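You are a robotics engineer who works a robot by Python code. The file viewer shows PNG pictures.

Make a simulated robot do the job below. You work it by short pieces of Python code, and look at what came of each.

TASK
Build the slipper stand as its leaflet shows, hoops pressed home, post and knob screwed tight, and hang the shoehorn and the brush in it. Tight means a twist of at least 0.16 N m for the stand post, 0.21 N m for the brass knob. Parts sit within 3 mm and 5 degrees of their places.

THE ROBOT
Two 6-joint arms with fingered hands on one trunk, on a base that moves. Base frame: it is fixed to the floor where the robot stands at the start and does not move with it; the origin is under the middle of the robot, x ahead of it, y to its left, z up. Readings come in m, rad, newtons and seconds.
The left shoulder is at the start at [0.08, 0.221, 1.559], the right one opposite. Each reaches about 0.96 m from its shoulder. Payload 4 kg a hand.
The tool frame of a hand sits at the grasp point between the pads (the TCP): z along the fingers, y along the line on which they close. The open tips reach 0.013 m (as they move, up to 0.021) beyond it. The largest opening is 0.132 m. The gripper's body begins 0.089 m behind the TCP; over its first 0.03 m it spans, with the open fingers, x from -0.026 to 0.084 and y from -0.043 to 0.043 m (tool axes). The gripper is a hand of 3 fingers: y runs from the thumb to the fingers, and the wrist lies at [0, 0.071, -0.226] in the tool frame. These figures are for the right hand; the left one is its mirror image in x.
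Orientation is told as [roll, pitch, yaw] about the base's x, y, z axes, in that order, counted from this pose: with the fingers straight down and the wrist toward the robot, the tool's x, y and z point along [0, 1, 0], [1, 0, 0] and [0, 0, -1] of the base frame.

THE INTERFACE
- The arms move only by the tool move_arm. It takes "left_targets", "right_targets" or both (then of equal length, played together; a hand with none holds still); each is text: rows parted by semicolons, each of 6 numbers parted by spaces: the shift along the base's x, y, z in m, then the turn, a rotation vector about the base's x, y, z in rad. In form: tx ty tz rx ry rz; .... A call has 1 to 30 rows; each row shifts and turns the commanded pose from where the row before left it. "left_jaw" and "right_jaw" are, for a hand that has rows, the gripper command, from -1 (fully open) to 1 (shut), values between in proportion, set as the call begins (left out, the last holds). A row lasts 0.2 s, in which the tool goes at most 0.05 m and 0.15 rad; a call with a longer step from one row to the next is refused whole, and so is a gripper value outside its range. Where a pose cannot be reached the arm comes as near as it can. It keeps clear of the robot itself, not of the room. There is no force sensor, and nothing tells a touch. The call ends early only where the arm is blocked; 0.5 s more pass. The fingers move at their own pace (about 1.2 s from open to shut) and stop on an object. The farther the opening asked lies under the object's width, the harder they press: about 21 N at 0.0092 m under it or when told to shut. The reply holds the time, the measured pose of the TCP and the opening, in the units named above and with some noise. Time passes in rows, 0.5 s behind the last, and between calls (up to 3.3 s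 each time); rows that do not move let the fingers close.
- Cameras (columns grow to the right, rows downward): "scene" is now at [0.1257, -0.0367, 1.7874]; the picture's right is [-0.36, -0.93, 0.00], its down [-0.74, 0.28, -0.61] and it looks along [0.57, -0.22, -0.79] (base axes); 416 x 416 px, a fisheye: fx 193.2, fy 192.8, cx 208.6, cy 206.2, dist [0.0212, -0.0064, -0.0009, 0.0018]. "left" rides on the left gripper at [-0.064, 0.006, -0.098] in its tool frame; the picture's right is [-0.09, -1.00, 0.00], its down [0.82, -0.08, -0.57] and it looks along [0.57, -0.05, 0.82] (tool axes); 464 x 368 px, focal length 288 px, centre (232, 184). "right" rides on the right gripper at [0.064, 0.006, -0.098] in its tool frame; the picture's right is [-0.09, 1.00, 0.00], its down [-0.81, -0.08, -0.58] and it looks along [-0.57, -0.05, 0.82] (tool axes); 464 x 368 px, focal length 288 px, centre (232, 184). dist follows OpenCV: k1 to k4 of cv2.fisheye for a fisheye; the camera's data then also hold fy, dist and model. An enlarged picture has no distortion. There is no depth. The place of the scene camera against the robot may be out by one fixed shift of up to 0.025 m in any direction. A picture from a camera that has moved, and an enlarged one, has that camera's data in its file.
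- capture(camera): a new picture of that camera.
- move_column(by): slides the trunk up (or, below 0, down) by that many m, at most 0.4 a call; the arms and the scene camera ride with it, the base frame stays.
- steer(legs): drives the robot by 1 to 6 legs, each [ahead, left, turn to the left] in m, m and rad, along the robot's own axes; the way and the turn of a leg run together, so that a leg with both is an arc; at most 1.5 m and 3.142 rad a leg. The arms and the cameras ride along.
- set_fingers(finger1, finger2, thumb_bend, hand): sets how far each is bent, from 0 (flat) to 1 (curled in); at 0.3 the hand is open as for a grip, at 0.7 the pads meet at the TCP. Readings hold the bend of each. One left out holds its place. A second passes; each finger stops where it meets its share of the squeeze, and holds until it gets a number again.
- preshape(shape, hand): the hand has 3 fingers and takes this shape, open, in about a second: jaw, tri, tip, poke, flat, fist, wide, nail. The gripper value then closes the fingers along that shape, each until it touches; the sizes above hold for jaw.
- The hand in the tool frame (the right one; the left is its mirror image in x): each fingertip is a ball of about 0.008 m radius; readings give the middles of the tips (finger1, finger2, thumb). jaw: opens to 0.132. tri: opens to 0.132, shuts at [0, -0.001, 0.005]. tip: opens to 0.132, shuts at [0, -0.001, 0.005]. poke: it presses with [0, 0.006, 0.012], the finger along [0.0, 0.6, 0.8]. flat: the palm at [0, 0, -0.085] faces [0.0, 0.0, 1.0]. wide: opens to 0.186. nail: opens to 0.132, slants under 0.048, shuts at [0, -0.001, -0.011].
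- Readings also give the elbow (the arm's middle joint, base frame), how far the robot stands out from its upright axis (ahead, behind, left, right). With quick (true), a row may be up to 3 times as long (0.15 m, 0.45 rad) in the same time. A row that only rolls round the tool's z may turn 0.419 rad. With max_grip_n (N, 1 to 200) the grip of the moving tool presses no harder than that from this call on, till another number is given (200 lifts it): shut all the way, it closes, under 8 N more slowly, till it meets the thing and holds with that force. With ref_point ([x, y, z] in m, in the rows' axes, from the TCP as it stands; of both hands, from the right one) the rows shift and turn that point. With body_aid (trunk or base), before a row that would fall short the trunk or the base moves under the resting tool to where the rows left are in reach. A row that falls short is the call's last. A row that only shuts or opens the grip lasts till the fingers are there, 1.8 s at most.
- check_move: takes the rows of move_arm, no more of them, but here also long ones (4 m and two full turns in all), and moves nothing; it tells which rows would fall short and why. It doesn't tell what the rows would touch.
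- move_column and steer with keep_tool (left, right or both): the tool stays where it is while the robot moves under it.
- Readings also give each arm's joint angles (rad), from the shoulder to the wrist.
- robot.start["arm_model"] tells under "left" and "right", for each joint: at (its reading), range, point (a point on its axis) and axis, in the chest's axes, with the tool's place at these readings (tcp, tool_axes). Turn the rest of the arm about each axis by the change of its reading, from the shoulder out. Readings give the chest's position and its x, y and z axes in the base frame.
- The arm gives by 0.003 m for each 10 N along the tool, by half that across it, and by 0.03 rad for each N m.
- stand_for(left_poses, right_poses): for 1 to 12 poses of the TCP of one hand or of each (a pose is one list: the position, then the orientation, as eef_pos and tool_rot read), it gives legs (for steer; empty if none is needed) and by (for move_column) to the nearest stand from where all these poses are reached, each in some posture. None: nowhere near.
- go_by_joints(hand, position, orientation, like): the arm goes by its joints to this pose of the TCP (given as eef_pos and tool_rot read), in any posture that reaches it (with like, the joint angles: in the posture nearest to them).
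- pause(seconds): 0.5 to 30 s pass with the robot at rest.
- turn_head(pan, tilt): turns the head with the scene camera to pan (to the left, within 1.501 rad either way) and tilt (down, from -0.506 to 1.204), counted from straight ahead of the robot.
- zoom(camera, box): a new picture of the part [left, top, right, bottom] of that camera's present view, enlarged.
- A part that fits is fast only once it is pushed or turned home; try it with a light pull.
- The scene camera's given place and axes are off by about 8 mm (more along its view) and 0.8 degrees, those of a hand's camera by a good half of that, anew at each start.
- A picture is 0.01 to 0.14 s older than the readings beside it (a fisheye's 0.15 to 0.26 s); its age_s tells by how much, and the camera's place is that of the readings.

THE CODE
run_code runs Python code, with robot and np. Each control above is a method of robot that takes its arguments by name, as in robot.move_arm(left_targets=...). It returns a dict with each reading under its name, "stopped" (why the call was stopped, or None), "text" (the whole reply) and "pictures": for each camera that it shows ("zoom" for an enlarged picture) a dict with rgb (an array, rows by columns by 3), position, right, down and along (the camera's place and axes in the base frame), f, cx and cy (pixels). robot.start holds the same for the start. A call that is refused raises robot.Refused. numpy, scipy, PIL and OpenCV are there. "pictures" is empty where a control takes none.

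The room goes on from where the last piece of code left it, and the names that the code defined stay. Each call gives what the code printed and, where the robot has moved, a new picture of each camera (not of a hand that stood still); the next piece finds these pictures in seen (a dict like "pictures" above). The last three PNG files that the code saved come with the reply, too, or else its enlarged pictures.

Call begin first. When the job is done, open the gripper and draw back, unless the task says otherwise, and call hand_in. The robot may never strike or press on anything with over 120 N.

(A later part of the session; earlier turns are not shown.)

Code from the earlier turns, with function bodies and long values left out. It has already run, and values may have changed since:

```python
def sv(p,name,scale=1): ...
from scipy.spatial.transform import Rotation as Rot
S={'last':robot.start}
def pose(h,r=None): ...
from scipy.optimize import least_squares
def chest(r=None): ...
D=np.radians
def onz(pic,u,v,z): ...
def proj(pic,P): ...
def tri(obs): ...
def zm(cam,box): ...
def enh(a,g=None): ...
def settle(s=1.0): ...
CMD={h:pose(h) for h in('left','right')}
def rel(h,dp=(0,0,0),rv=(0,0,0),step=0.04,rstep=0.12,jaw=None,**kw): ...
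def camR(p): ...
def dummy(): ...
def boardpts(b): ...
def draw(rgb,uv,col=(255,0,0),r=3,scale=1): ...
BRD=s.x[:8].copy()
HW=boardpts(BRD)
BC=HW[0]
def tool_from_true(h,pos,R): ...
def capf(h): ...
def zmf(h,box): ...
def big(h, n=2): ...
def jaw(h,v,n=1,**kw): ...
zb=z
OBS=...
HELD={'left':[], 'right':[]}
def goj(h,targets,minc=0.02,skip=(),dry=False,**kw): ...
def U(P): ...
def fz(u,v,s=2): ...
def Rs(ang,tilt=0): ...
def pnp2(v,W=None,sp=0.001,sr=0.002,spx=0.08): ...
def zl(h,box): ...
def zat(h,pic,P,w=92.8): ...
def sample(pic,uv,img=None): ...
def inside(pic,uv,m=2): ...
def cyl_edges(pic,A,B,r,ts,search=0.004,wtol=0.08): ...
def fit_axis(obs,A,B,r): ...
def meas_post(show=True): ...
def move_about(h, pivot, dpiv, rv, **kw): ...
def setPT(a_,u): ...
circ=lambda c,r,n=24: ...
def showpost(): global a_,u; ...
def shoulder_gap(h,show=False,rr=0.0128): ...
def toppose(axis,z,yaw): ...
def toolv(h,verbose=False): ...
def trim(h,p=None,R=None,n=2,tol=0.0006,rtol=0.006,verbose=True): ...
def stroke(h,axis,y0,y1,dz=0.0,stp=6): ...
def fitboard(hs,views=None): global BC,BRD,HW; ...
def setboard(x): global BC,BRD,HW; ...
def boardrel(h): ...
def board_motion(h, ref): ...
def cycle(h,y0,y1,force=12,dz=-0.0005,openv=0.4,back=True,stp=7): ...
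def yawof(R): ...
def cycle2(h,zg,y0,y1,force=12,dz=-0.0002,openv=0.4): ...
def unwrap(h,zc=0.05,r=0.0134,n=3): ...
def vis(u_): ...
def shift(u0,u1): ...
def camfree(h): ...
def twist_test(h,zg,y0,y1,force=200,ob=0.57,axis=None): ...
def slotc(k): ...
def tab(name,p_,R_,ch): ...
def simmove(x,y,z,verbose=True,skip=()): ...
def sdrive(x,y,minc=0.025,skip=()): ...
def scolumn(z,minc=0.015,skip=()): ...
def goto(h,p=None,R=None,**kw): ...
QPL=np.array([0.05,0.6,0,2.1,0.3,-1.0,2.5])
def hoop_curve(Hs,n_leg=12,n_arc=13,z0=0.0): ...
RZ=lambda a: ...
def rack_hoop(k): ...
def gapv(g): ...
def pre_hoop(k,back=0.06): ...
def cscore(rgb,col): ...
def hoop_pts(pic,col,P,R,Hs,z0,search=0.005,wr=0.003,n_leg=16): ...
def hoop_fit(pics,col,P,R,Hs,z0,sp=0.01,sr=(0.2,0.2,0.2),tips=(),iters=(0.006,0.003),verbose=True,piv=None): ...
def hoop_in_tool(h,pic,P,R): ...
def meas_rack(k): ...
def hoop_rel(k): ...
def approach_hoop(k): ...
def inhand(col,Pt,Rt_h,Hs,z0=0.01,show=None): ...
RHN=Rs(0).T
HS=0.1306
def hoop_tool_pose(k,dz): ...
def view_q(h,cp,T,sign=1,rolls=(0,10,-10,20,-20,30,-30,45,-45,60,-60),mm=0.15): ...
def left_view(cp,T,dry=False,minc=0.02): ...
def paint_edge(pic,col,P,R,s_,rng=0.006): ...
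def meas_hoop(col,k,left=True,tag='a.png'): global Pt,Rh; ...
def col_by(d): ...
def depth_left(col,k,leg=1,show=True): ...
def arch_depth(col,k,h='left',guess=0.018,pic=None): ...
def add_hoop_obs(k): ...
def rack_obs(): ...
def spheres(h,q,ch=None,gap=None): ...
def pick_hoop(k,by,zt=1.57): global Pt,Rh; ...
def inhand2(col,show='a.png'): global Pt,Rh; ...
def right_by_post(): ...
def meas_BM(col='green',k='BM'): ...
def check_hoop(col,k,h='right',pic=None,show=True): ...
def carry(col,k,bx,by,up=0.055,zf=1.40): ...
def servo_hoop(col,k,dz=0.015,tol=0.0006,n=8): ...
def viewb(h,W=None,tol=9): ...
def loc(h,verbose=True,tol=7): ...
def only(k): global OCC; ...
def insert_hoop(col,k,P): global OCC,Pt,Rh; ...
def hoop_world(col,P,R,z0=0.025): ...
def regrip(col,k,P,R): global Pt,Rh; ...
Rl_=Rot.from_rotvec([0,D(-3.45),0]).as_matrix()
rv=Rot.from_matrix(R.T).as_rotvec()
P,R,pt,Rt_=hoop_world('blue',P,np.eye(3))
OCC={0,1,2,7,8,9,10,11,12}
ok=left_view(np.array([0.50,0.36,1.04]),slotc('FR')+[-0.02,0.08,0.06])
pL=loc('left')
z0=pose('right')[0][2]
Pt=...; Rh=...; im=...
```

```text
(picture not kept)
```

```python
col_by(0.0045); jaw('right',gapv(0.07)); settle(1.5)
P,R,pt,Rt_=hoop_world('blue',P,np.eye(3)); print('released tilt',np.round(np.degrees(Rot.from_matrix(R).as_rotvec()),2))
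rel('right',-CMD['right'][1][:,2]*0.055+[0,0,0.02],step=0.02); settle(0.7)
ok=left_view(np.array([0.50,0.42,1.10]),BC+[-0.03,0,0.14]); settle(1.0)
pL=loc('left'); z=zat('left',pL,BC+[0,0,0.25],77)
im=enh(z['rgb'])
im=draw(im,proj(z,circ(BC+[0,0,0.24],0.0134,36)),r=0.7); im=draw(im,proj(z,np.array([BC+[0,0,zz] for zz in(0.25,0.26,0.27)])),(0,255,0),1.5)
z2=zat('left',pL,BC+[0,0,0.01],77); im2=draw(enh(z2['rgb']),proj(z2,circ(BC,0.0134,36)),r=0.7)
sv(np.hstack([im,im2])[::-1,::-1],'a.png',1.5)
```

```text
released tilt [-0.31  0.12 -0.37]
left 7 rows {'hoopBL': 0.138, 'post': 0.144, 'board': 0.152, 'table': 0.153} [ 0.48  0.02  2.1   1.14 -1.08  2.51]
left holes [3, 4, 5, 6] corr [-2.2 -0.1  0.  -0.1  0.8  9.4] rms 0.02
at 822 s; pictures: scene, right, left, a.png
```

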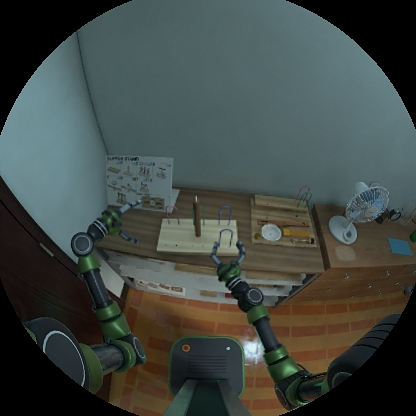

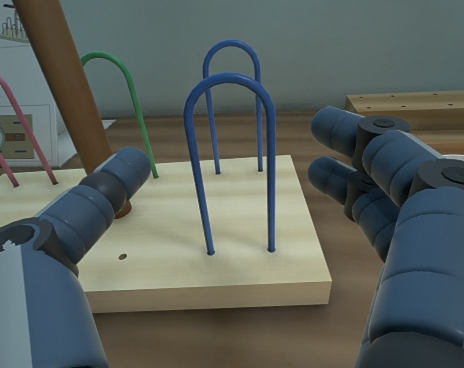

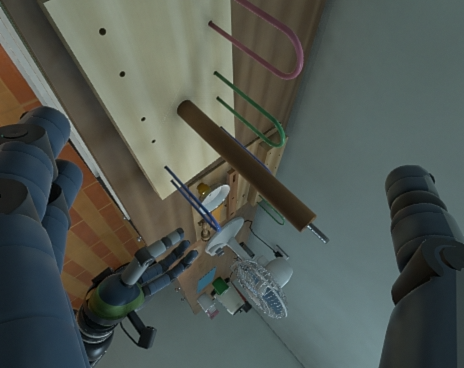

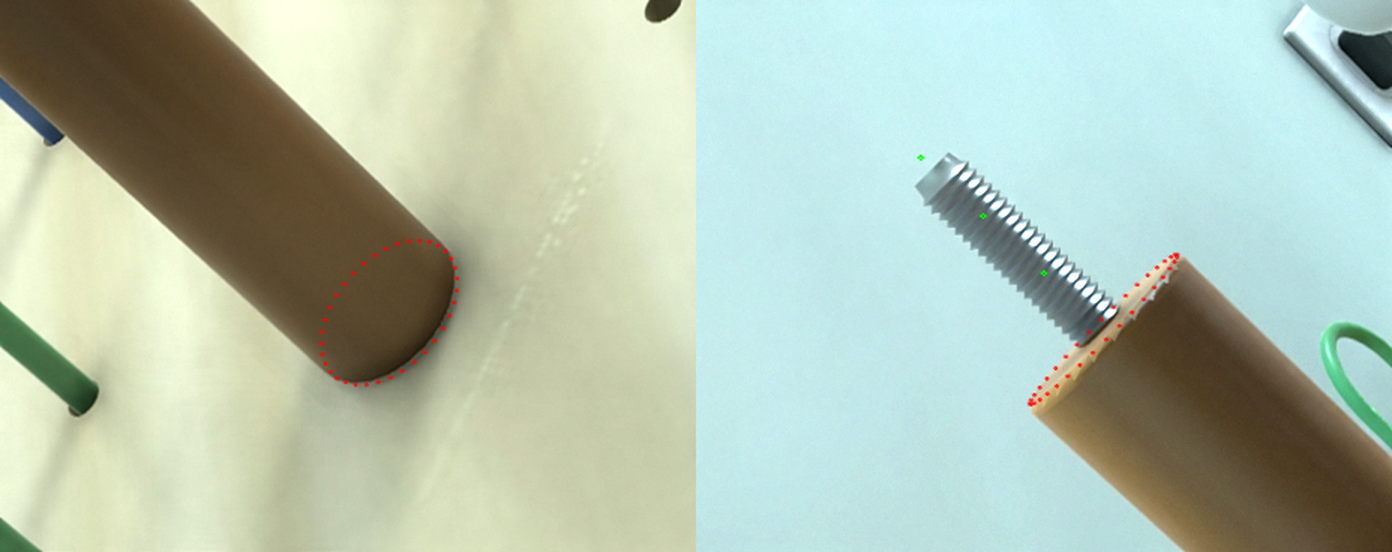

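```python
GT=np.array([0,0.0005,0.00475])
def approach_hoop(k):
    g,Rt_,im=hoop_rel(k); d=g-GT
    rel('right',Rt_@np.array([d[0],d[1],d[2]-0.015]),step=0.02); settle(0.7)
    for i in range(8):
        g,Rt_,im=hoop_rel(k); d=g-GT
        if abs(d[2])<0.00035+0.00003*i and abs(d[1])<0.0015 and abs(d[0])<0.003: break
        rel('right',Rt_@d,step=0.008); settle(0.7)
    return im
setboard([BRD[0]+0.0005,BRD[1]-0.0008,BRD[3]-0.006])
ok=goj('left',[S['qa'],QPL])
rel('right',[0,0,0.03],step=0.03)
ok=ok and pick_hoop('greenF',-0.27,zt=1.582)
if ok and carry('green','FM',-0.04,0.10,up=0.055,zf=1.42):
    only('FM'); loc('right',tol=12); ok,P,R=servo_hoop('green','FM'); print(ok)
```

```text
left 18 rows {'post': 0.165, 'leaf': 0.165, 'hoopBL': 0.172, 'board': 0.176} [ 0.05  0.6   2.1   0.3  -1.    2.5 ]
sim {'r:hoopFR': 0.051, 'r:post': 0.122, 'r:table': 0.144, 'r:board': 0.147}
sim {'l:wall': 0.13, 'r:fan': 0.141, 'r:post': 0.144, 'r:hoopFR': 0.184}
right 8 rows {'fan': 0.007, 'rkgreenF': 0.148, 'wall': 0.164, 'rkpinkB': 0.171} [ 0.12 -0.    1.44  1.72 -0.71 -0.2 ]
NOT MOVED
at 834 s; pictures: scene, right, left
```

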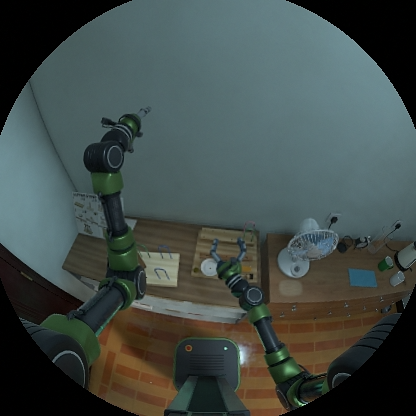

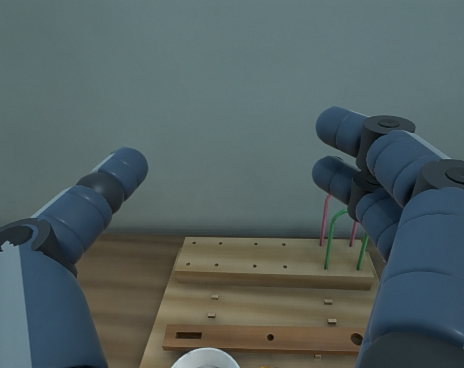

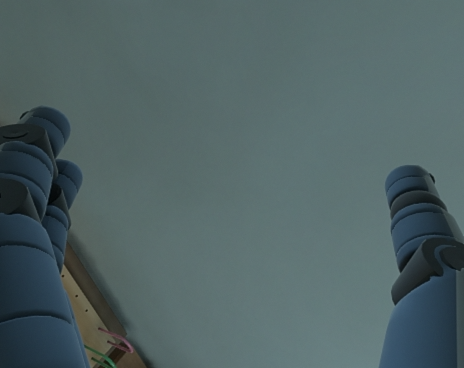

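```python
zf1=zm('scene',[260,200,350,290]); sv(zf1,'a.png',2)
print('from earlier view: base',U(onz(zb,614/2,160/2,0.84)),U(onz(zb,556/2,155/2,0.84)))
```

```text
from earlier view: base [ 0.6996 -0.6618  0.84  ] [ 0.748 -0.573  0.84 ]
at 834 s; pictures: a.png
```

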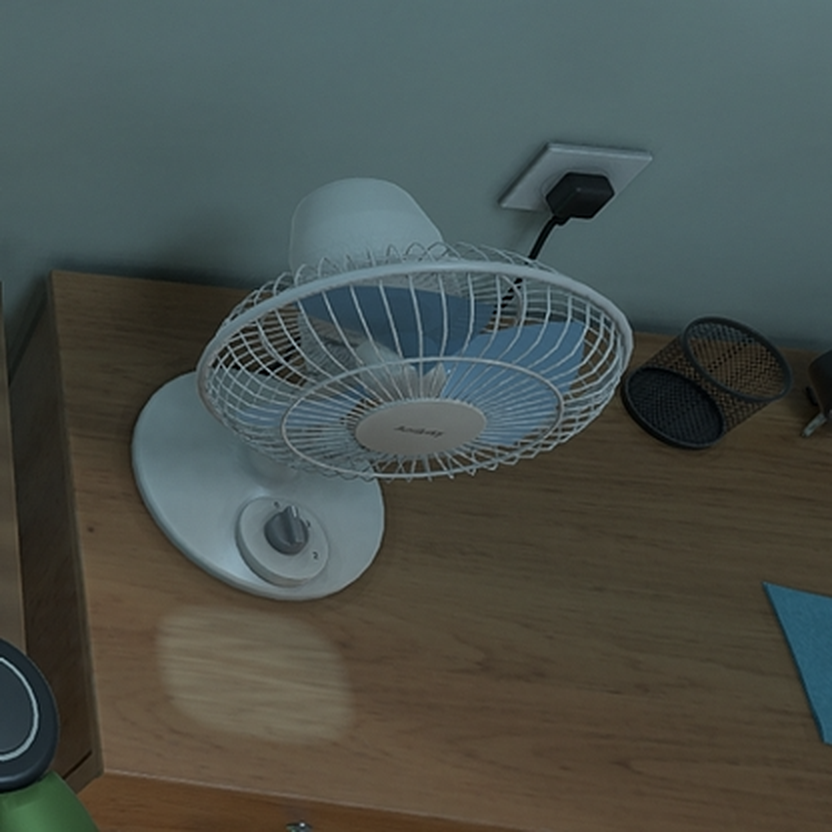

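```python
Ph,e=tri([(zf1,420/2,429/2),(zb,691/2,69/2)]); print('hub',U(Ph),e)
Pk,e=tri([(zf1,290/2,520/2),(zb,638/2,163/2)]); print('dial',U(Pk),e)
print('cage left',U(onz(zf1,198/2,385/2,Ph[2])),'right',U(onz(zf1,633/2,345/2,Ph[2])),'base left',U(onz(zf1,132/2,450/2,Pk[2]-0.03)),'cab corner',U(onz(zf1,103/2,772/2,Pk[2]-0.045)))
```

```text
hub [ 0.6581 -0.6956  1.0541] [0.0028, 0.0028]
dial [ 0.6781 -0.6967  0.8404] [0.0006, 0.0006]
cage left [ 0.6716 -0.5532  1.0541] right [ 0.7401 -0.8661  1.0541] base left [ 0.7408 -0.5858  0.8104] cab corner [ 0.4831 -0.5352  0.7954]
at 834 s; pictures: none, as the robot has not moved
```

```python
OBS['fan']=([0.62,-0.87,0.8],[0.87,-0.548,1.21],True); OBS['cab']=([0.45,-1.8,0],[0.96,-0.53,0.81],True)
_sdrive=sdrive
def sdrive(x,y,minc=0.025,skip=()):
    b=S['last']['robot x, y, heading']
    if np.hypot(b[0]-x,b[1]-y)<0.015: return True
    return _sdrive(x,y,minc,skip)
_scolumn=scolumn
def scolumn(z,minc=0.015,skip=()):
    return True if abs(chest()[0][2]-z)<0.004 else _scolumn(z,minc,skip)
ok=pick_hoop('greenF',-0.27,zt=1.582)
if ok and carry('green','FM',-0.04,0.10,up=0.0,zf=1.42):
    only('FM'); loc('right',tol=12); ok,P,R=servo_hoop('green','FM'); print(ok)
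```

```text
right 8 rows {'fan': 0.038, 'rkgreenF': 0.148, 'wall': 0.164, 'rkpinkB': 0.171} [ 0.12 -0.    1.44  1.72 -0.71 -0.2 ]
sim {'r:tray': 0.023, 'r:fan': 0.037, 'r:rkgreenF': 0.051, 'r:table': 0.062}
 hoop n 45 med res 0.04 mm bad 0 wire 5.40 sd [0.3 0.  0.1 0.8 4.9 9.4]
 U [ 0.8617 -0.3924  0.8414] rot [-0.07  0.33 -6.05]
 in tool [-1.6 -1.1 65. ]
 hoop n 37 med res 0.01 mm bad 0 wire 5.48 sd [0.2 0.1 0.1 0.7 3.7 9.1]
 U [ 0.863  -0.3918  0.8406] rot [-0.16  0.05 -6.12]
 in tool [ 1.4  1.3 18.4]
 hoop n 37 med res 0.01 mm bad 0 wire 5.48 sd [0.2 0.1 0.1 0.8 3.4 8.7]
 U [ 0.8623 -0.3925  0.8412] rot [-0.13  0.17 -6.16]
 in tool [-0.9  0.1  5.5]
 hoop n 37 med res 0.02 mm bad 0 wire 5.48 sd [0.2 0.1 0.1 0.7 3.3 8.8]
 U [ 0.8622 -0.3918  0.842 ] rot [-0.06 -0.03 -6.16]
 in tool [-0.   0.1  5.5]
 hoop n 37 med res 0.02 mm bad 0 wire 5.48 sd [0.2 0.1 0.1 0.7 3.3 8.8]
 U [ 0.8631 -0.3926  0.8417] rot [-0.12  0.08 -6.25]
 in tool [-0.1  0.2  4.4]
gap 0.0513
 hoop n 45 med res 0.05 mm bad 0 wire 5.40 sd [ 0.2  0.1  0.1  1.   3.7 12.2]
 grasp pt in tool [0.2 0.8 3.2] rot vs nominal deg [ 0.17 -1.01 -0.03]
 hoop n 45 med res 0.05 mm bad 0 wire 5.40 sd [ 0.2  0.1  0.1  0.8  3.  12.1]
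 grasp pt in tool [0.1 1.  2.7] rot vs nominal deg [ 0.1  -0.92  0.26]
sim {'r:fan': 0.022, 'r:rack': 0.025, 'r:tray': 0.028, 'r:rkpinkB': 0.04}
sim {'r:fan': 0.035, 'r:hoopBR': 0.06, 'r:rkpinkB': 0.068, 'r:hoopFR': 0.111}
 hoop n 57 med res 0.06 mm bad 0 wire 5.33 sd [0.2 0.  0.1 0.6 1.9 3.6]
 tips 2 grasp pt in tool [0.2 1.  2.7] rot [ 0.17 -1.15  0.84]
right 10 rows {'post': 0.003, 'hoopBR': 0.036, 'hoopFR': 0.057, 'hoopBM': 0.062} [-0.47 -0.11  1.58  1.94 -0.24 -0.37]
NOT MOVED
at 857 s; pictures: scene, right, left, a.png
```

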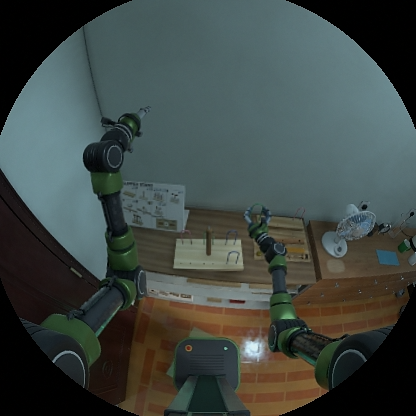

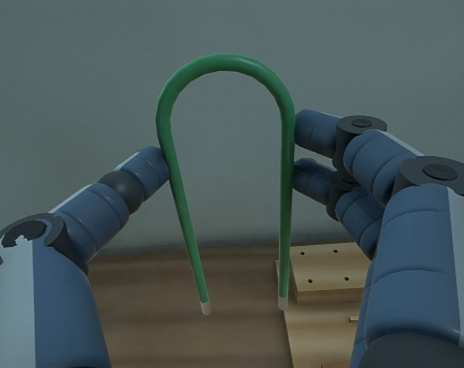

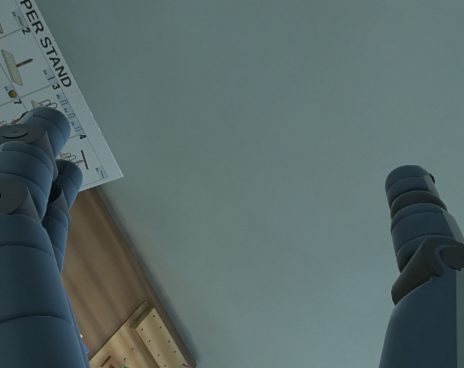

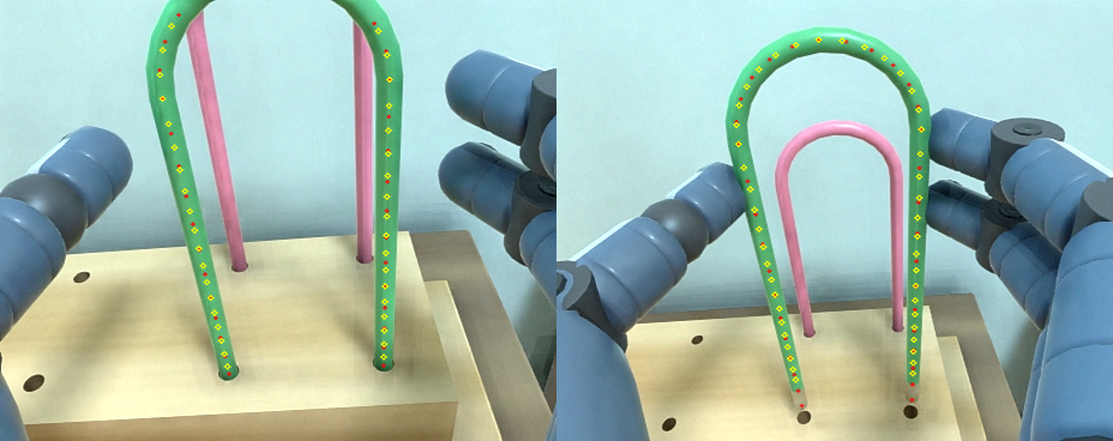

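```python
def hover(k,zf=1.42):
    pf,Rf=hoop_tool_pose(k,0.03); zc=pose('right')[0][2]
    if not goj('right',[(np.array([pf[0],pf[1],zc]),Rf)],minc=0.015): return False
    zmid=chest()[0][2]-(zc-pf[2])
    if zmid<zf:
        if not goj('right',[(np.array([pf[0],pf[1],zc-(zf-zmid)]),Rf)],minc=0.012): return False
        zmid=zf
    return scolumn(zmid,minc=0.008)
pf,Rf=hoop_tool_pose('FM',0.03); p0=pose('right')[0]
ok=goj('right',[(np.array([0.56,p0[1],p0[2]]),Rf)]) and sdrive(-0.04,0.18) and hover('FM')
if ok:
    only('FM'); loc('right',tol=12); ok,P,R=servo_hoop('green','FM'); print(ok)
```

```text
right 6 rows {'hoopFR': 0.056, 'hoopBR': 0.059, 'post': 0.15, 'tray': 0.164} [ 0.26 -0.2   1.66  1.63 -0.95 -0.12]
sim {'r:hoopFR': 0.039, 'r:post': 0.112, 'r:hoopBR': 0.138, 'r:hoopBM': 0.168}
right 6 rows {'hoopFR': 0.038, 'post': 0.042, 'hoopBM': 0.12, 'hoopBR': 0.123} [-0.22 -0.16  1.62  1.75 -0.48 -0.19]
sim {'r:board': 0.029, 'r:post': 0.042, 'r:hoopFR': 0.045, 'r:table': 0.06}
right holes [3, 4] corr [ 1.2  0.8  0.2  0.1 -0.4  4. ] rms 0.00
 hoop n 57 med res 0.05 mm bad 2 wire 5.25 sd [0.2 0.1 0.1 0.6 2.4 5.4]
 tips-holes mm [[0.54, 2.31, 28.54], [1.49, 2.31, 28.55]] rot needed deg [-0.01 -0.14  1.08] tips used 2 in tool [0.1 0.1 2.2]
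 hoop n 57 med res 0.06 mm bad 2 wire 5.18 sd [0.2 0.1 0.1 0.7 2.1 4.5]
 tips-holes mm [[0.58, 0.1, 14.47], [1.23, 0.1, 14.39]] rot needed deg [0.09 0.4  0.75] tips used 2 in tool [0.1 0.1 2.3]
 hoop n 57 med res 0.05 mm bad 2 wire 5.25 sd [0.2 0.1 0.1 0.7 2.5 5.5]
 tips-holes mm [[-0.16, 0.49, 14.66], [-0.54, 0.48, 14.64]] rot needed deg [ 0.02 -0.38 -0.44] tips used 2 in tool [0.2 0.1 2.3]
 hoop n 57 med res 0.06 mm bad 1 wire 5.25 sd [0.2 0.1 0.1 0.7 2.7 5.8]
 tips-holes mm [[-0.7, -0.46, 15.07], [-0.56, -0.46, 15.02]] rot needed deg [0.06 0.18 0.17] tips used 2 in tool [0.1 0.1 2.3]
 hoop n 57 med res 0.04 mm bad 1 wire 5.25 sd [0.2 0.1 0.1 0.7 2.6 5.7]
 tips-holes mm [[0.53, -0.3, 15.98], [0.61, -0.3, 15.98]] rot needed deg [-0.    0.22  0.08] tips used 2 in tool [0.1 0.1 2.3]
True
at 871 s; pictures: scene, right, left, a.png
```

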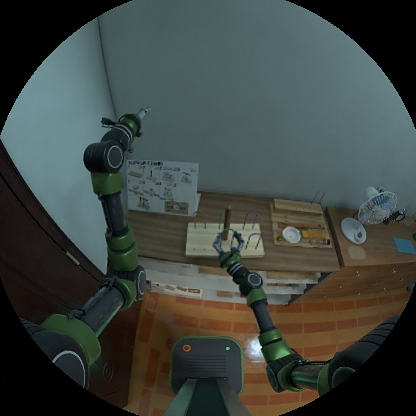

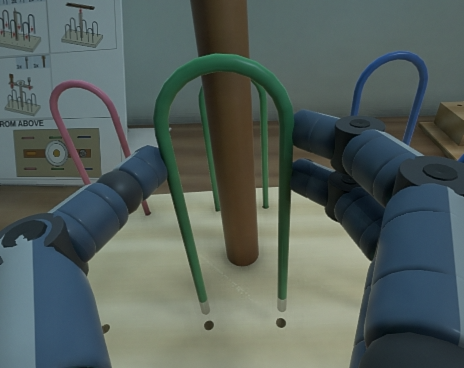

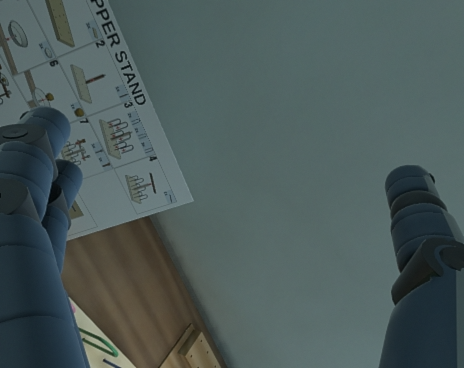

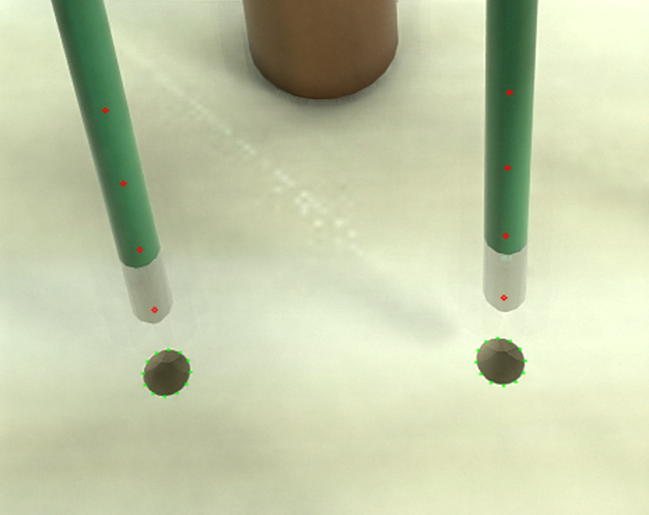

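```python
def insert_hoop(col,k,P):
    global Pt,Rh,OCC
    h0=P[2]-BC[2]; z0=pose('right')[0][2]; g0=Pt+Rh@[0,0,0.115]
    col_by(-(h0+0.004)); ims=[enh(zmf('right',[175,250,315,361])['rgb'])]
    Pt,Rh,_,_,_,_=inhand(col,Pt,Rh,HS,0.025); g=Pt+Rh@[0,0,0.115]; moved=z0-pose('right')[0][2]
    print('lowered %.1f of %.1f'%(moved*1000,(h0+0.004)*1000))
    if np.linalg.norm(g-g0)>0.0009 or moved<h0+0.004-0.0025:
        sv(ims[0],'a.png',1.5); print('NOT ENTERED?'); return False
    col_by(-0.008); jaw('right',1.0,max_grip_n=200); ims.append(enh(zmf('right',[175,250,315,361])['rgb']))
    for d in(0.004,0.003,0.003):
        col_by(-d); print(' tcp below start %.1f'%((z0-pose('right')[0][2]-h0)*1000))
        Pt,Rh,_,_,_,_=inhand(col,Pt,Rh,HS,0.03)
        if abs((Pt+Rh@[0,0,0.115])[2]-g[2])>0.003: print('slipping'); break
    col_by(0.004); jaw('right',gapv(0.078)); HELD['right']=[]; add_hoop_obs(k)
    rel('right',-CMD['right'][1][:,2]*0.055+[0,0,0.02],step=0.02); settle(0.7)
    OCC=set(range(13)); ims.append(check_hoop(col,k)); sv(np.hstack(ims),'a.png'); return True
print(insert_hoop('green','FM',P))
```

```text
hoop n 45 med res 0.05 mm bad 0 wire 5.17 sd [ 0.3  0.1  0.1  0.9  3.3 13.5]
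 grasp pt in tool [0.1 0.  2.5] rot vs nominal deg [ 0.24 -0.85 -1.31]
lowered 20.2 of 20.0
 tcp below start 11.8
 hoop n 44 med res 0.04 mm bad 1 wire 5.18 sd [0.2 0.  0.1 1.1 2.6 7.6]
 grasp pt in tool [ -2.1   5.  -13.6] rot vs nominal deg [ 2.64 -6.43 -0.52]
slipping
FM green n 43 depth 17.41 tilt [-0.13 -3.67  0.02] off [-1.18 -1.48]
True
at 880 s; pictures: scene, right, left, a.png
```

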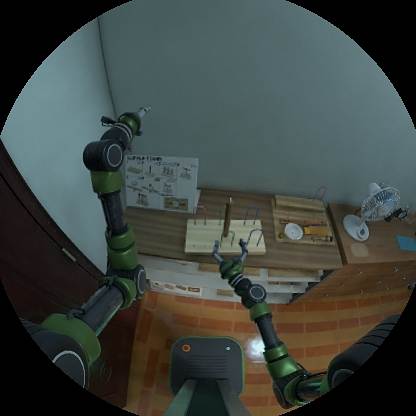

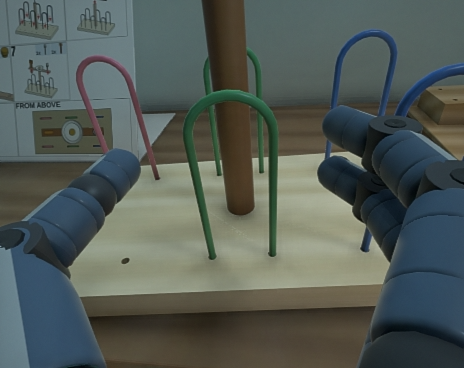

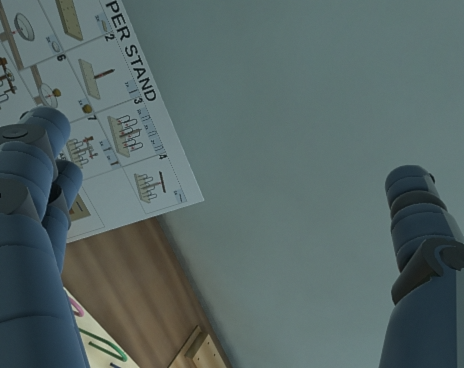

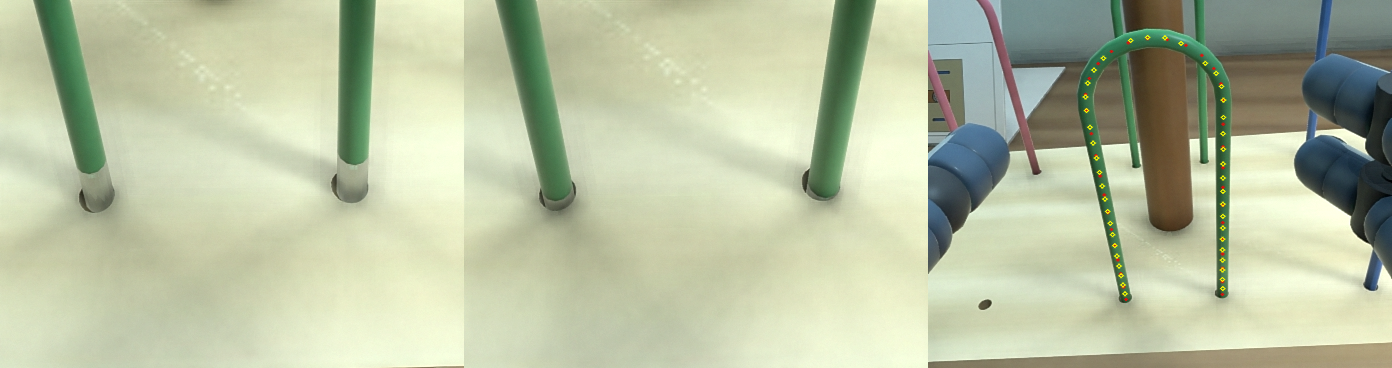

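```python
def regrip(col,k,P,R,force=10):
    global Pt,Rh
    for i in range(9):
        P,R,pt,Rt_=hoop_world(col,P,R); g=Rt_.T@(P+R@[0,0,0.115]-pt); Rd=R@RHN.T
        rv=Rot.from_matrix(Rd@Rt_.T).as_rotvec()
        if abs(g[2]-0.0052)<0.0004+0.00003*i and abs(g[1]-0.001)<0.0013 and abs(g[0])<0.003: break
        tgt=P+R@[0,0,0.115]-Rd@np.array([0,0.001,0.0052+(0.012 if g[2]>0.03 else 0)])
        rel('right',tgt-pt,rv if np.linalg.norm(rv)>0.015 else np.zeros(3),step=0.012); settle(0.7)
    jaw('right',1.0,max_grip_n=force); return hstate(col,P,R,'gripped')
def hstate(col,P,R,txt=''):
    global Pt,Rh
    P,R,pt,Rt_=hoop_world(col,P,R); Pt,Rh=Rt_.T@(P-pt),Rt_.T@R
    print(' ',txt,'in hand',np.round((Pt+Rh@[0,0,0.115])*1000,2),'tilt',np.round(np.degrees(Rot.from_matrix(R).as_rotvec()),2),'depth %.1f'%((BC[2]-P[2])*1000),'gap',S['last']['right_finger_gap']); return P,R
def upright(col,P,R):
    rv=Rot.from_matrix(R.T).as_rotvec(); rv[2]=0; rv[0]=0
    move_about('right',P+R@[0,0,0.009],[0,0,0],rv,rstep=0.02); settle(0.7); return hstate(col,P,np.eye(3),'upright')
def pulltest(col,P,R,n=3,d=0.0015):
    ims=[]
    for i in range(n):
        col_by(d); P,R=hstate(col,P,R,'pull'); ims.append(enh(zmf('right',[180,265,310,340])['rgb'])[::2,::2])
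    return P,R,ims
P,R=regrip('green','FM',slotc('FM')+[0,-0.0015,-0.017],Rot.from_rotvec([0,D(-3.67),0]).as_matrix(),force=3)
P,R=upright('green',P,R)
P,R,ims=pulltest('green',P,R); sv(np.hstack(ims),'a.png',2)
```

```text
gripped in hand [-0.62  1.16  5.91] tilt [-0.07 -3.21  0.28] depth 16.8 gap 0.0526
  upright in hand [-0.22  0.68  6.19] tilt [0.09 0.02 0.07] depth 17.8 gap 0.0521
  pull in hand [-0.61  0.75  6.31] tilt [ 0.05  0.35 -0.07] depth 16.5 gap 0.0521
  pull in hand [-0.56  0.75  6.3 ] tilt [-0.15  0.08 -0.31] depth 15.6 gap 0.0521
  pull in hand [-0.55  0.74  6.2 ] tilt [ 0.06  0.14 -0.35] depth 11.6 gap 0.0521
at 892 s; pictures: scene, right, left, a.png
```

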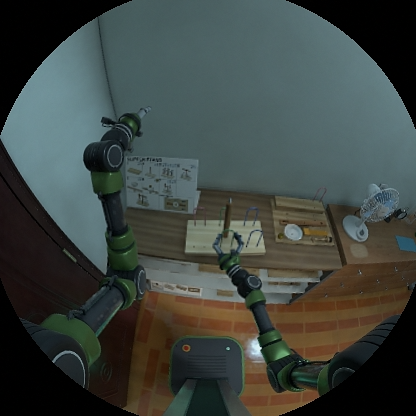

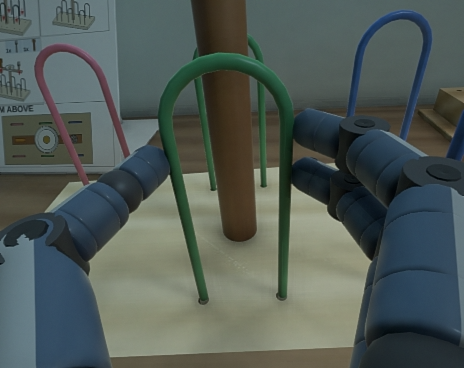

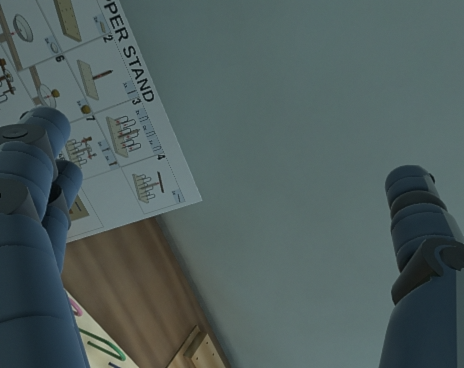

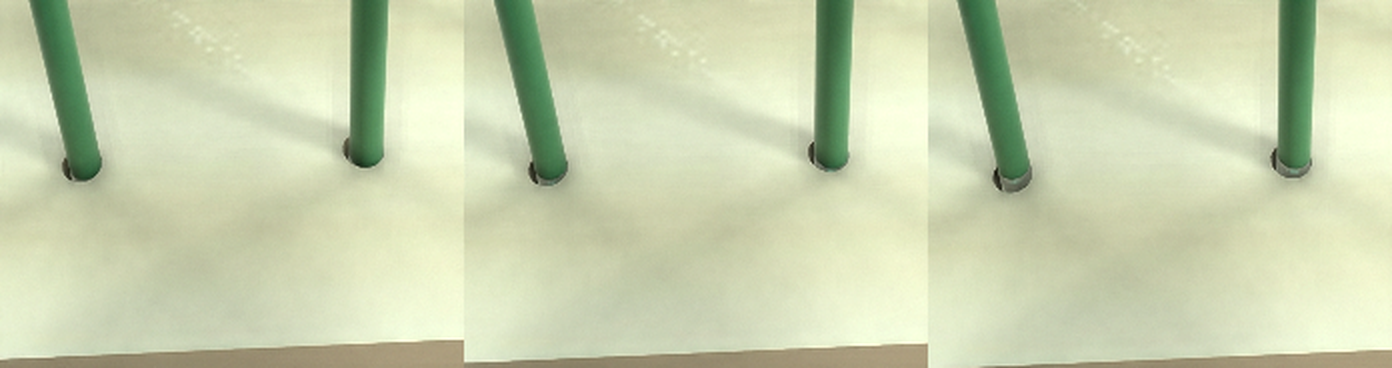

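```python
col_by(-0.004); jaw('right',1.0,max_grip_n=200); P,R=hstate('green',P,R,'full grip')
tot=0
for i in range(3):
    col_by(-0.002); tot+=0.002; P,R=hstate('green',P,R,'press')
    if abs((Pt+Rh@[0,0,0.115])[2]-0.0055)>0.004: break
col_by(tot-0.001); jaw('right',gapv(0.064)); settle(1.0); P,R=hstate('green',P,R,'released')
P,R=regrip('green','FM',P,R,force=3)
P,R,ims=pulltest('green',P,R); sv(np.hstack(ims),'a.png',2)
```

```text
full grip in hand [-0.56  1.25  7.  ] tilt [ 0.15  0.56 -0.42] depth 17.4 gap 0.0501
  press in hand [  2.01 -10.34  16.03] tilt [-4.46  4.59  3.48] depth 15.3 gap 0.0247
  released in hand [ 0.28 -2.31 14.05] tilt [-0.07  3.82  3.19] depth 17.4 gap 0.0638
  gripped in hand [-0.54  1.16  5.  ] tilt [-0.09  3.67  1.47] depth 17.1 gap 0.052
  pull in hand [-0.91  1.1   4.82] tilt [-0.18  3.43  1.01] depth 15.9 gap 0.0522
  pull in hand [-0.86  1.09  4.72] tilt [-0.12  3.4   0.79] depth 14.7 gap 0.0521
  pull in hand [-0.86  1.05  4.8 ] tilt [-0.31  3.55  0.38] depth 12.8 gap 0.0521
at 907 s; pictures: scene, right, a.png
```

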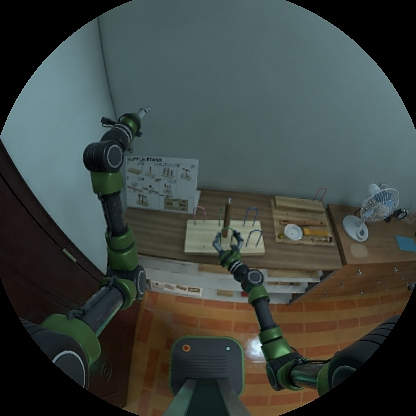

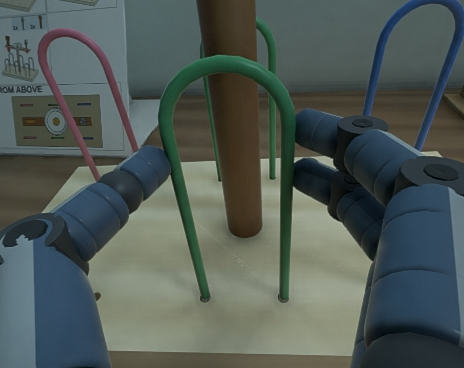

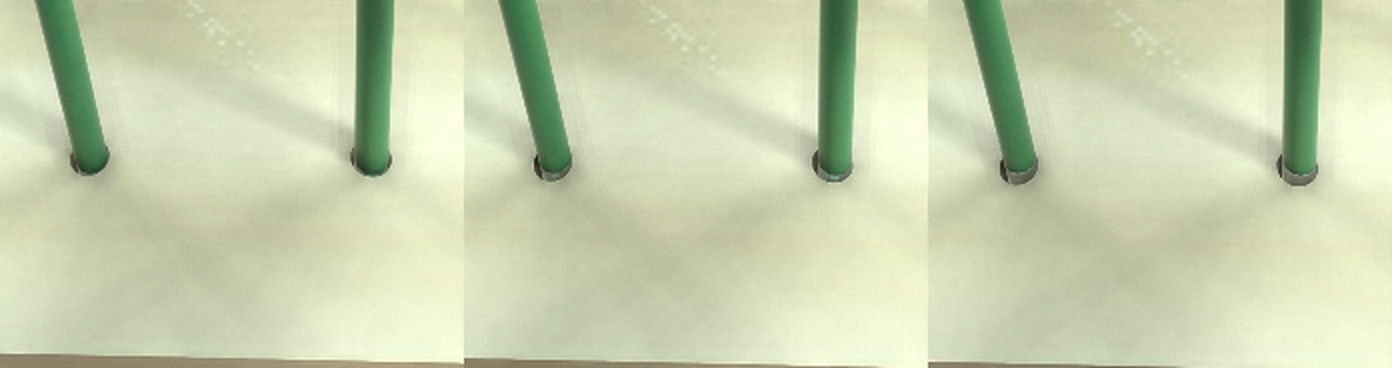

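```python
jaw('right',1.0,max_grip_n=12); P,R=hstate('green',P,R,'12N')
P,R=upright('green',P,R)
col_by(-(0.0172-(BC[2]-P[2]))); P,R=hstate('green',P,R,'bottom'); g0=Pt+Rh@[0,0,0.115]
tot=0
for i in range(4):
    col_by(-0.0015); tot+=0.0015; P,R=hstate('green',P,R,'press'); g=Pt+Rh@[0,0,0.115]
    if abs(g[2]-g0[2])>0.0015 or g[0]-g0[0]>0.0015: break
dummy()
```

```text
12N in hand [-0.91  1.24  4.78] tilt [-0.32  3.6   0.27] depth 12.9 gap 0.0499
  upright in hand [-0.9   1.15  4.72] tilt [ 0.27  0.44 -0.22] depth 12.1 gap 0.0503
  bottom in hand [-0.73  1.16  4.66] tilt [ 0.07  0.23 -0.22] depth 17.4 gap 0.0503
  press in hand [-0.21  0.91  4.67] tilt [ 0.19  0.21 -0.3 ] depth 17.2 gap 0.0497
  press in hand [0.01 0.95 4.57] tilt [ 0.2   0.13 -0.34] depth 17.2 gap 0.0497
  press in hand [0.34 0.98 4.5 ] tilt [-0.02  0.12 -0.36] depth 16.8 gap 0.0497
  press in hand [1.03 1.   4.3 ] tilt [-0.2   0.24 -0.62] depth 16.7 gap 0.05
at 916 s; pictures: scene, right, left, none.png
```

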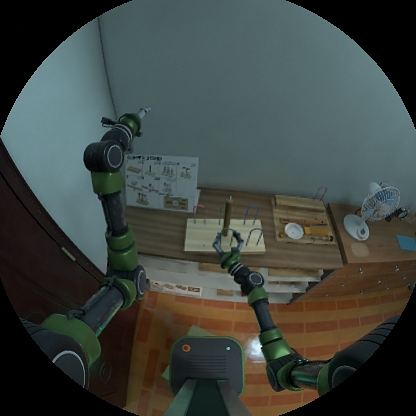

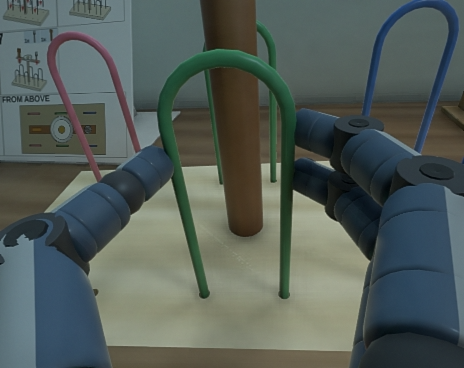

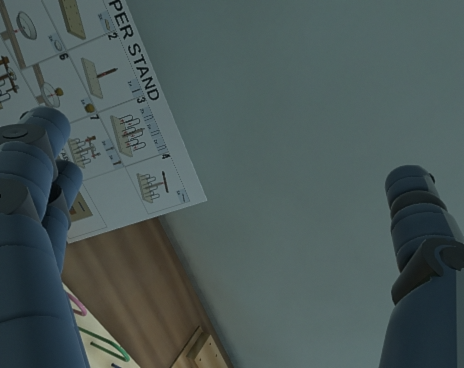

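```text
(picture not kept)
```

```python
col_by(0.0045); jaw('right',gapv(0.064)); settle(1.5); P,R=hstate('green',P,R,'released')
P,R=regrip('green','FM',P,R,force=3)
P,R,ims=pulltest('green',P,R); sv(np.hstack(ims),'a.png',2)
```

```text
released in hand [ 0.86 -0.05  4.37] tilt [-0.13  0.08 -0.89] depth 16.4 gap 0.0634
  gripped in hand [-0.08 -0.39  4.95] tilt [ 0.02 -0.01 -1.39] depth 17.4 gap 0.0537
  pull in hand [-0.51  0.45  5.43] tilt [-0.05  0.25 -1.56] depth 17.1 gap 0.0531
  pull in hand [-2.51  0.5   5.44] tilt [-0.16  0.27 -1.57] depth 16.3 gap 0.0531
  pull in hand [-3.72  0.5   5.48] tilt [-0.21  0.26 -1.51] depth 16.6 gap 0.0531
at 926 s; pictures: scene, right, left, a.png
```

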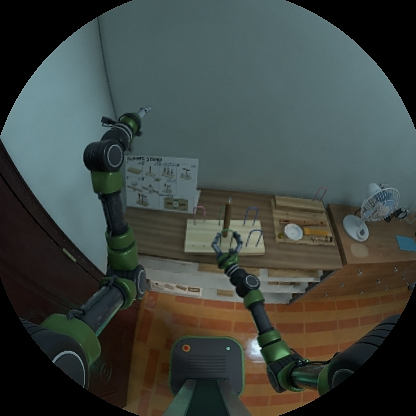

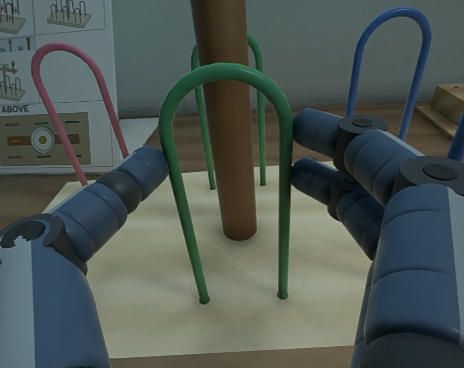

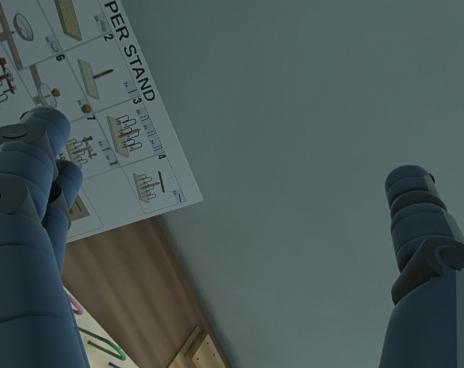

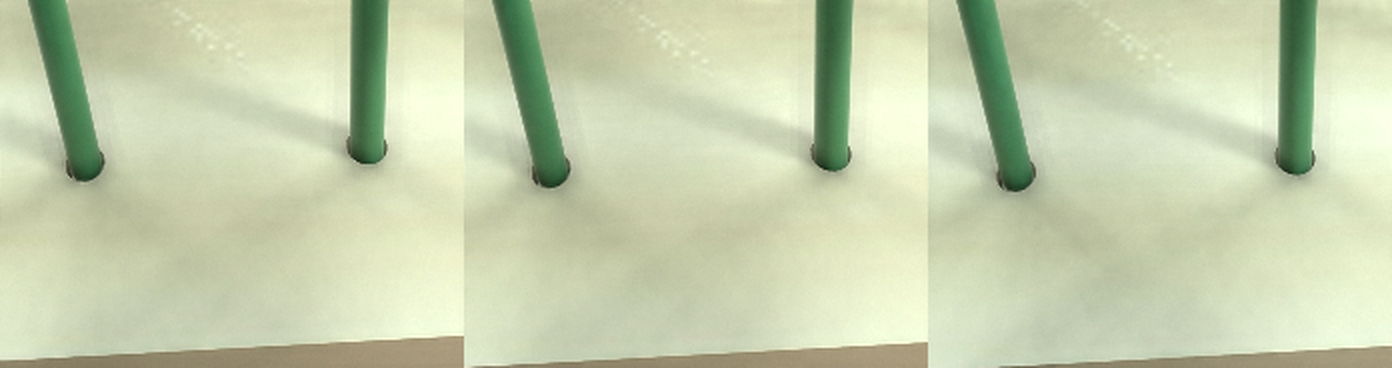

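```python
def press12(col,P,R,n=4):
    g0=Pt+Rh@[0,0,0.115]; tot=0
    for i in range(n):
        col_by(-0.0015); tot+=0.0015; P,R=hstate(col,P,R,'press'); g=Pt+Rh@[0,0,0.115]
        if abs(g[2]-g0[2])>0.0015 or g[0]-g0[0]>0.0014: break
    col_by(max(0.001,tot-0.0015)); jaw('right',gapv(0.078)); settle(0.7); return hstate(col,P,R,'released')
jaw('right',gapv(0.064)); col_by(-0.003); P,R=regrip('green','FM',P,R,force=12)
P,R=press12('green',P,R)
rel('right',-CMD['right'][1][:,2]*0.055+[0,0,0.02],step=0.02); settle(0.7)
p=big('right'); sv(draw(enh(p['rgb']),proj(p,HW),r=3),'a.png')
```

```text
gripped in hand [-1.51  0.91  5.52] tilt [-0.13  0.45 -1.42] depth 16.3 gap 0.0511
  press in hand [-1.12  0.78  5.49] tilt [-0.12  0.31 -1.44] depth 16.6 gap 0.051
  press in hand [-0.87  0.77  5.44] tilt [-0.15  0.33 -1.48] depth 16.7 gap 0.051
  press in hand [-0.61  0.8   5.45] tilt [-0.22  0.54 -1.43] depth 17.5 gap 0.051
  press in hand [-0.31  0.84  5.3 ] tilt [-0.22  0.47 -1.42] depth 17.5 gap 0.051
  released in hand [0.03 0.5  5.28] tilt [-0.11  0.15 -1.44] depth 17.2 gap 0.0777
at 939 s; pictures: scene, right, left, a.png
```

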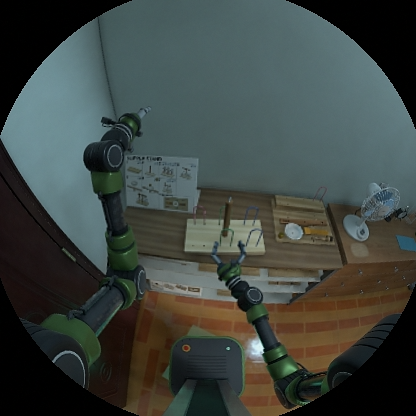

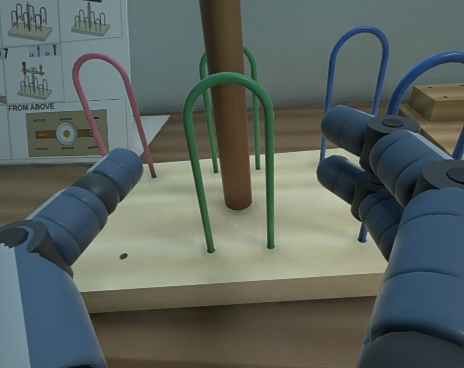

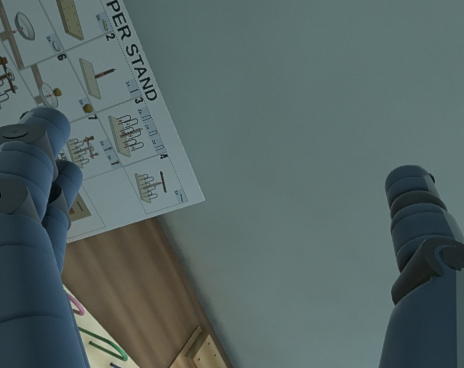

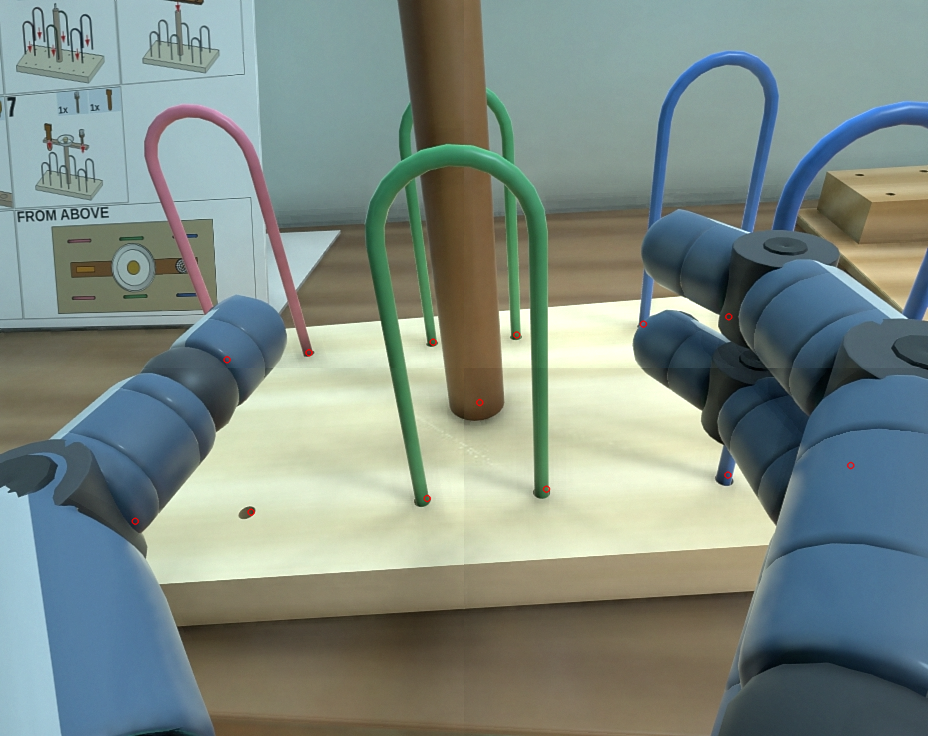

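```python
def fit_board_pts(pic,pts):
    W=np.array([onz(pic,u_,v_,BC[2]) for u_,v_ in pts.values()]); J=list(pts)
    def res(x):
        b=BRD.copy(); b[[0,1,3]]=x; return ((boardpts(b)[J]-W)[:,:2]).ravel()*1000
    s=least_squares(res,BRD[[0,1,3]]); print(s.x,np.round(s.fun,1)); return s.x
setboard(fit_board_pts(p,{3:(541.5,493),4:(422,501),5:(247,512),2:(724,480),9:(515.5,336),10:(431.5,343),11:(308.5,353)}))
for k in('BR','BM','BL','FR','FM'): add_hoop_obs(k)
GT=np.array([0,0.0005,0.0049])
rel('right',[0,0,0.03],step=0.03)
ok=pick_hoop('pinkB',-0.27,zt=1.582)
```

```text
[ 0.6328  0.1001 -0.0069] [ 0.3 -0.1  0.2  0.1 -0.3  0.4  0.  -0.4 -0.5 -0.2 -0.1 -0.3  0.2  0.4]
sim {'r:hoopFM': 0.05, 'r:hoopFR': 0.067, 'r:post': 0.104, 'r:board': 0.148}
sim {'r:post': 0.1, 'l:wall': 0.13, 'r:hoopFR': 0.169, 'r:hoopFM': 0.177}
right 9 rows {'fan': 0.025, 'wall': 0.114, 'rkpinkB': 0.147, 'tray': 0.226} [ 0.12  0.11  1.31  1.74 -0.72 -0.22]
sim {'r:fan': 0.021, 'r:tray': 0.028, 'r:rkpinkB': 0.05, 'r:rack': 0.065}
 hoop n 45 med res 0.03 mm bad 0 wire 5.55 sd [0.3 0.  0.1 0.8 5.1 9. ]
 U [ 0.9127 -0.3918  0.842 ] rot [-0.12  0.18 -6.29]
 in tool [-1.1 -0.2 66.1]
 hoop n 37 med res 0.02 mm bad 0 wire 5.55 sd [0.2 0.1 0.1 0.8 3.9 9.1]
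 U [ 0.9124 -0.3924  0.8414] rot [-0.08  0.33 -6.18]
 in tool [ 0.6  0.1 18.9]
 hoop n 37 med res 0.03 mm bad 0 wire 5.55 sd [0.2 0.1 0.1 0.8 3.6 8.8]
 U [ 0.9127 -0.3916  0.8426] rot [-0.22  0.17 -6.17]
 in tool [-0.1  0.6  5. ]
gap 0.0515
 hoop n 45 med res 0.04 mm bad 1 wire 5.55 sd [ 0.2  0.1  0.1  1.   3.8 12.2]
 grasp pt in tool [0.2 1.3 4.8] rot vs nominal deg [-0.04  0.18 -0.45]
 hoop n 45 med res 0.04 mm bad 2 wire 5.55 sd [ 0.2  0.1  0.1  0.8  3.2 12.3]
 grasp pt in tool [0.1 1.3 4.7] rot vs nominal deg [-0.03 -0.15 -0.94]
at 961 s; pictures: scene, right, left, a.png
```

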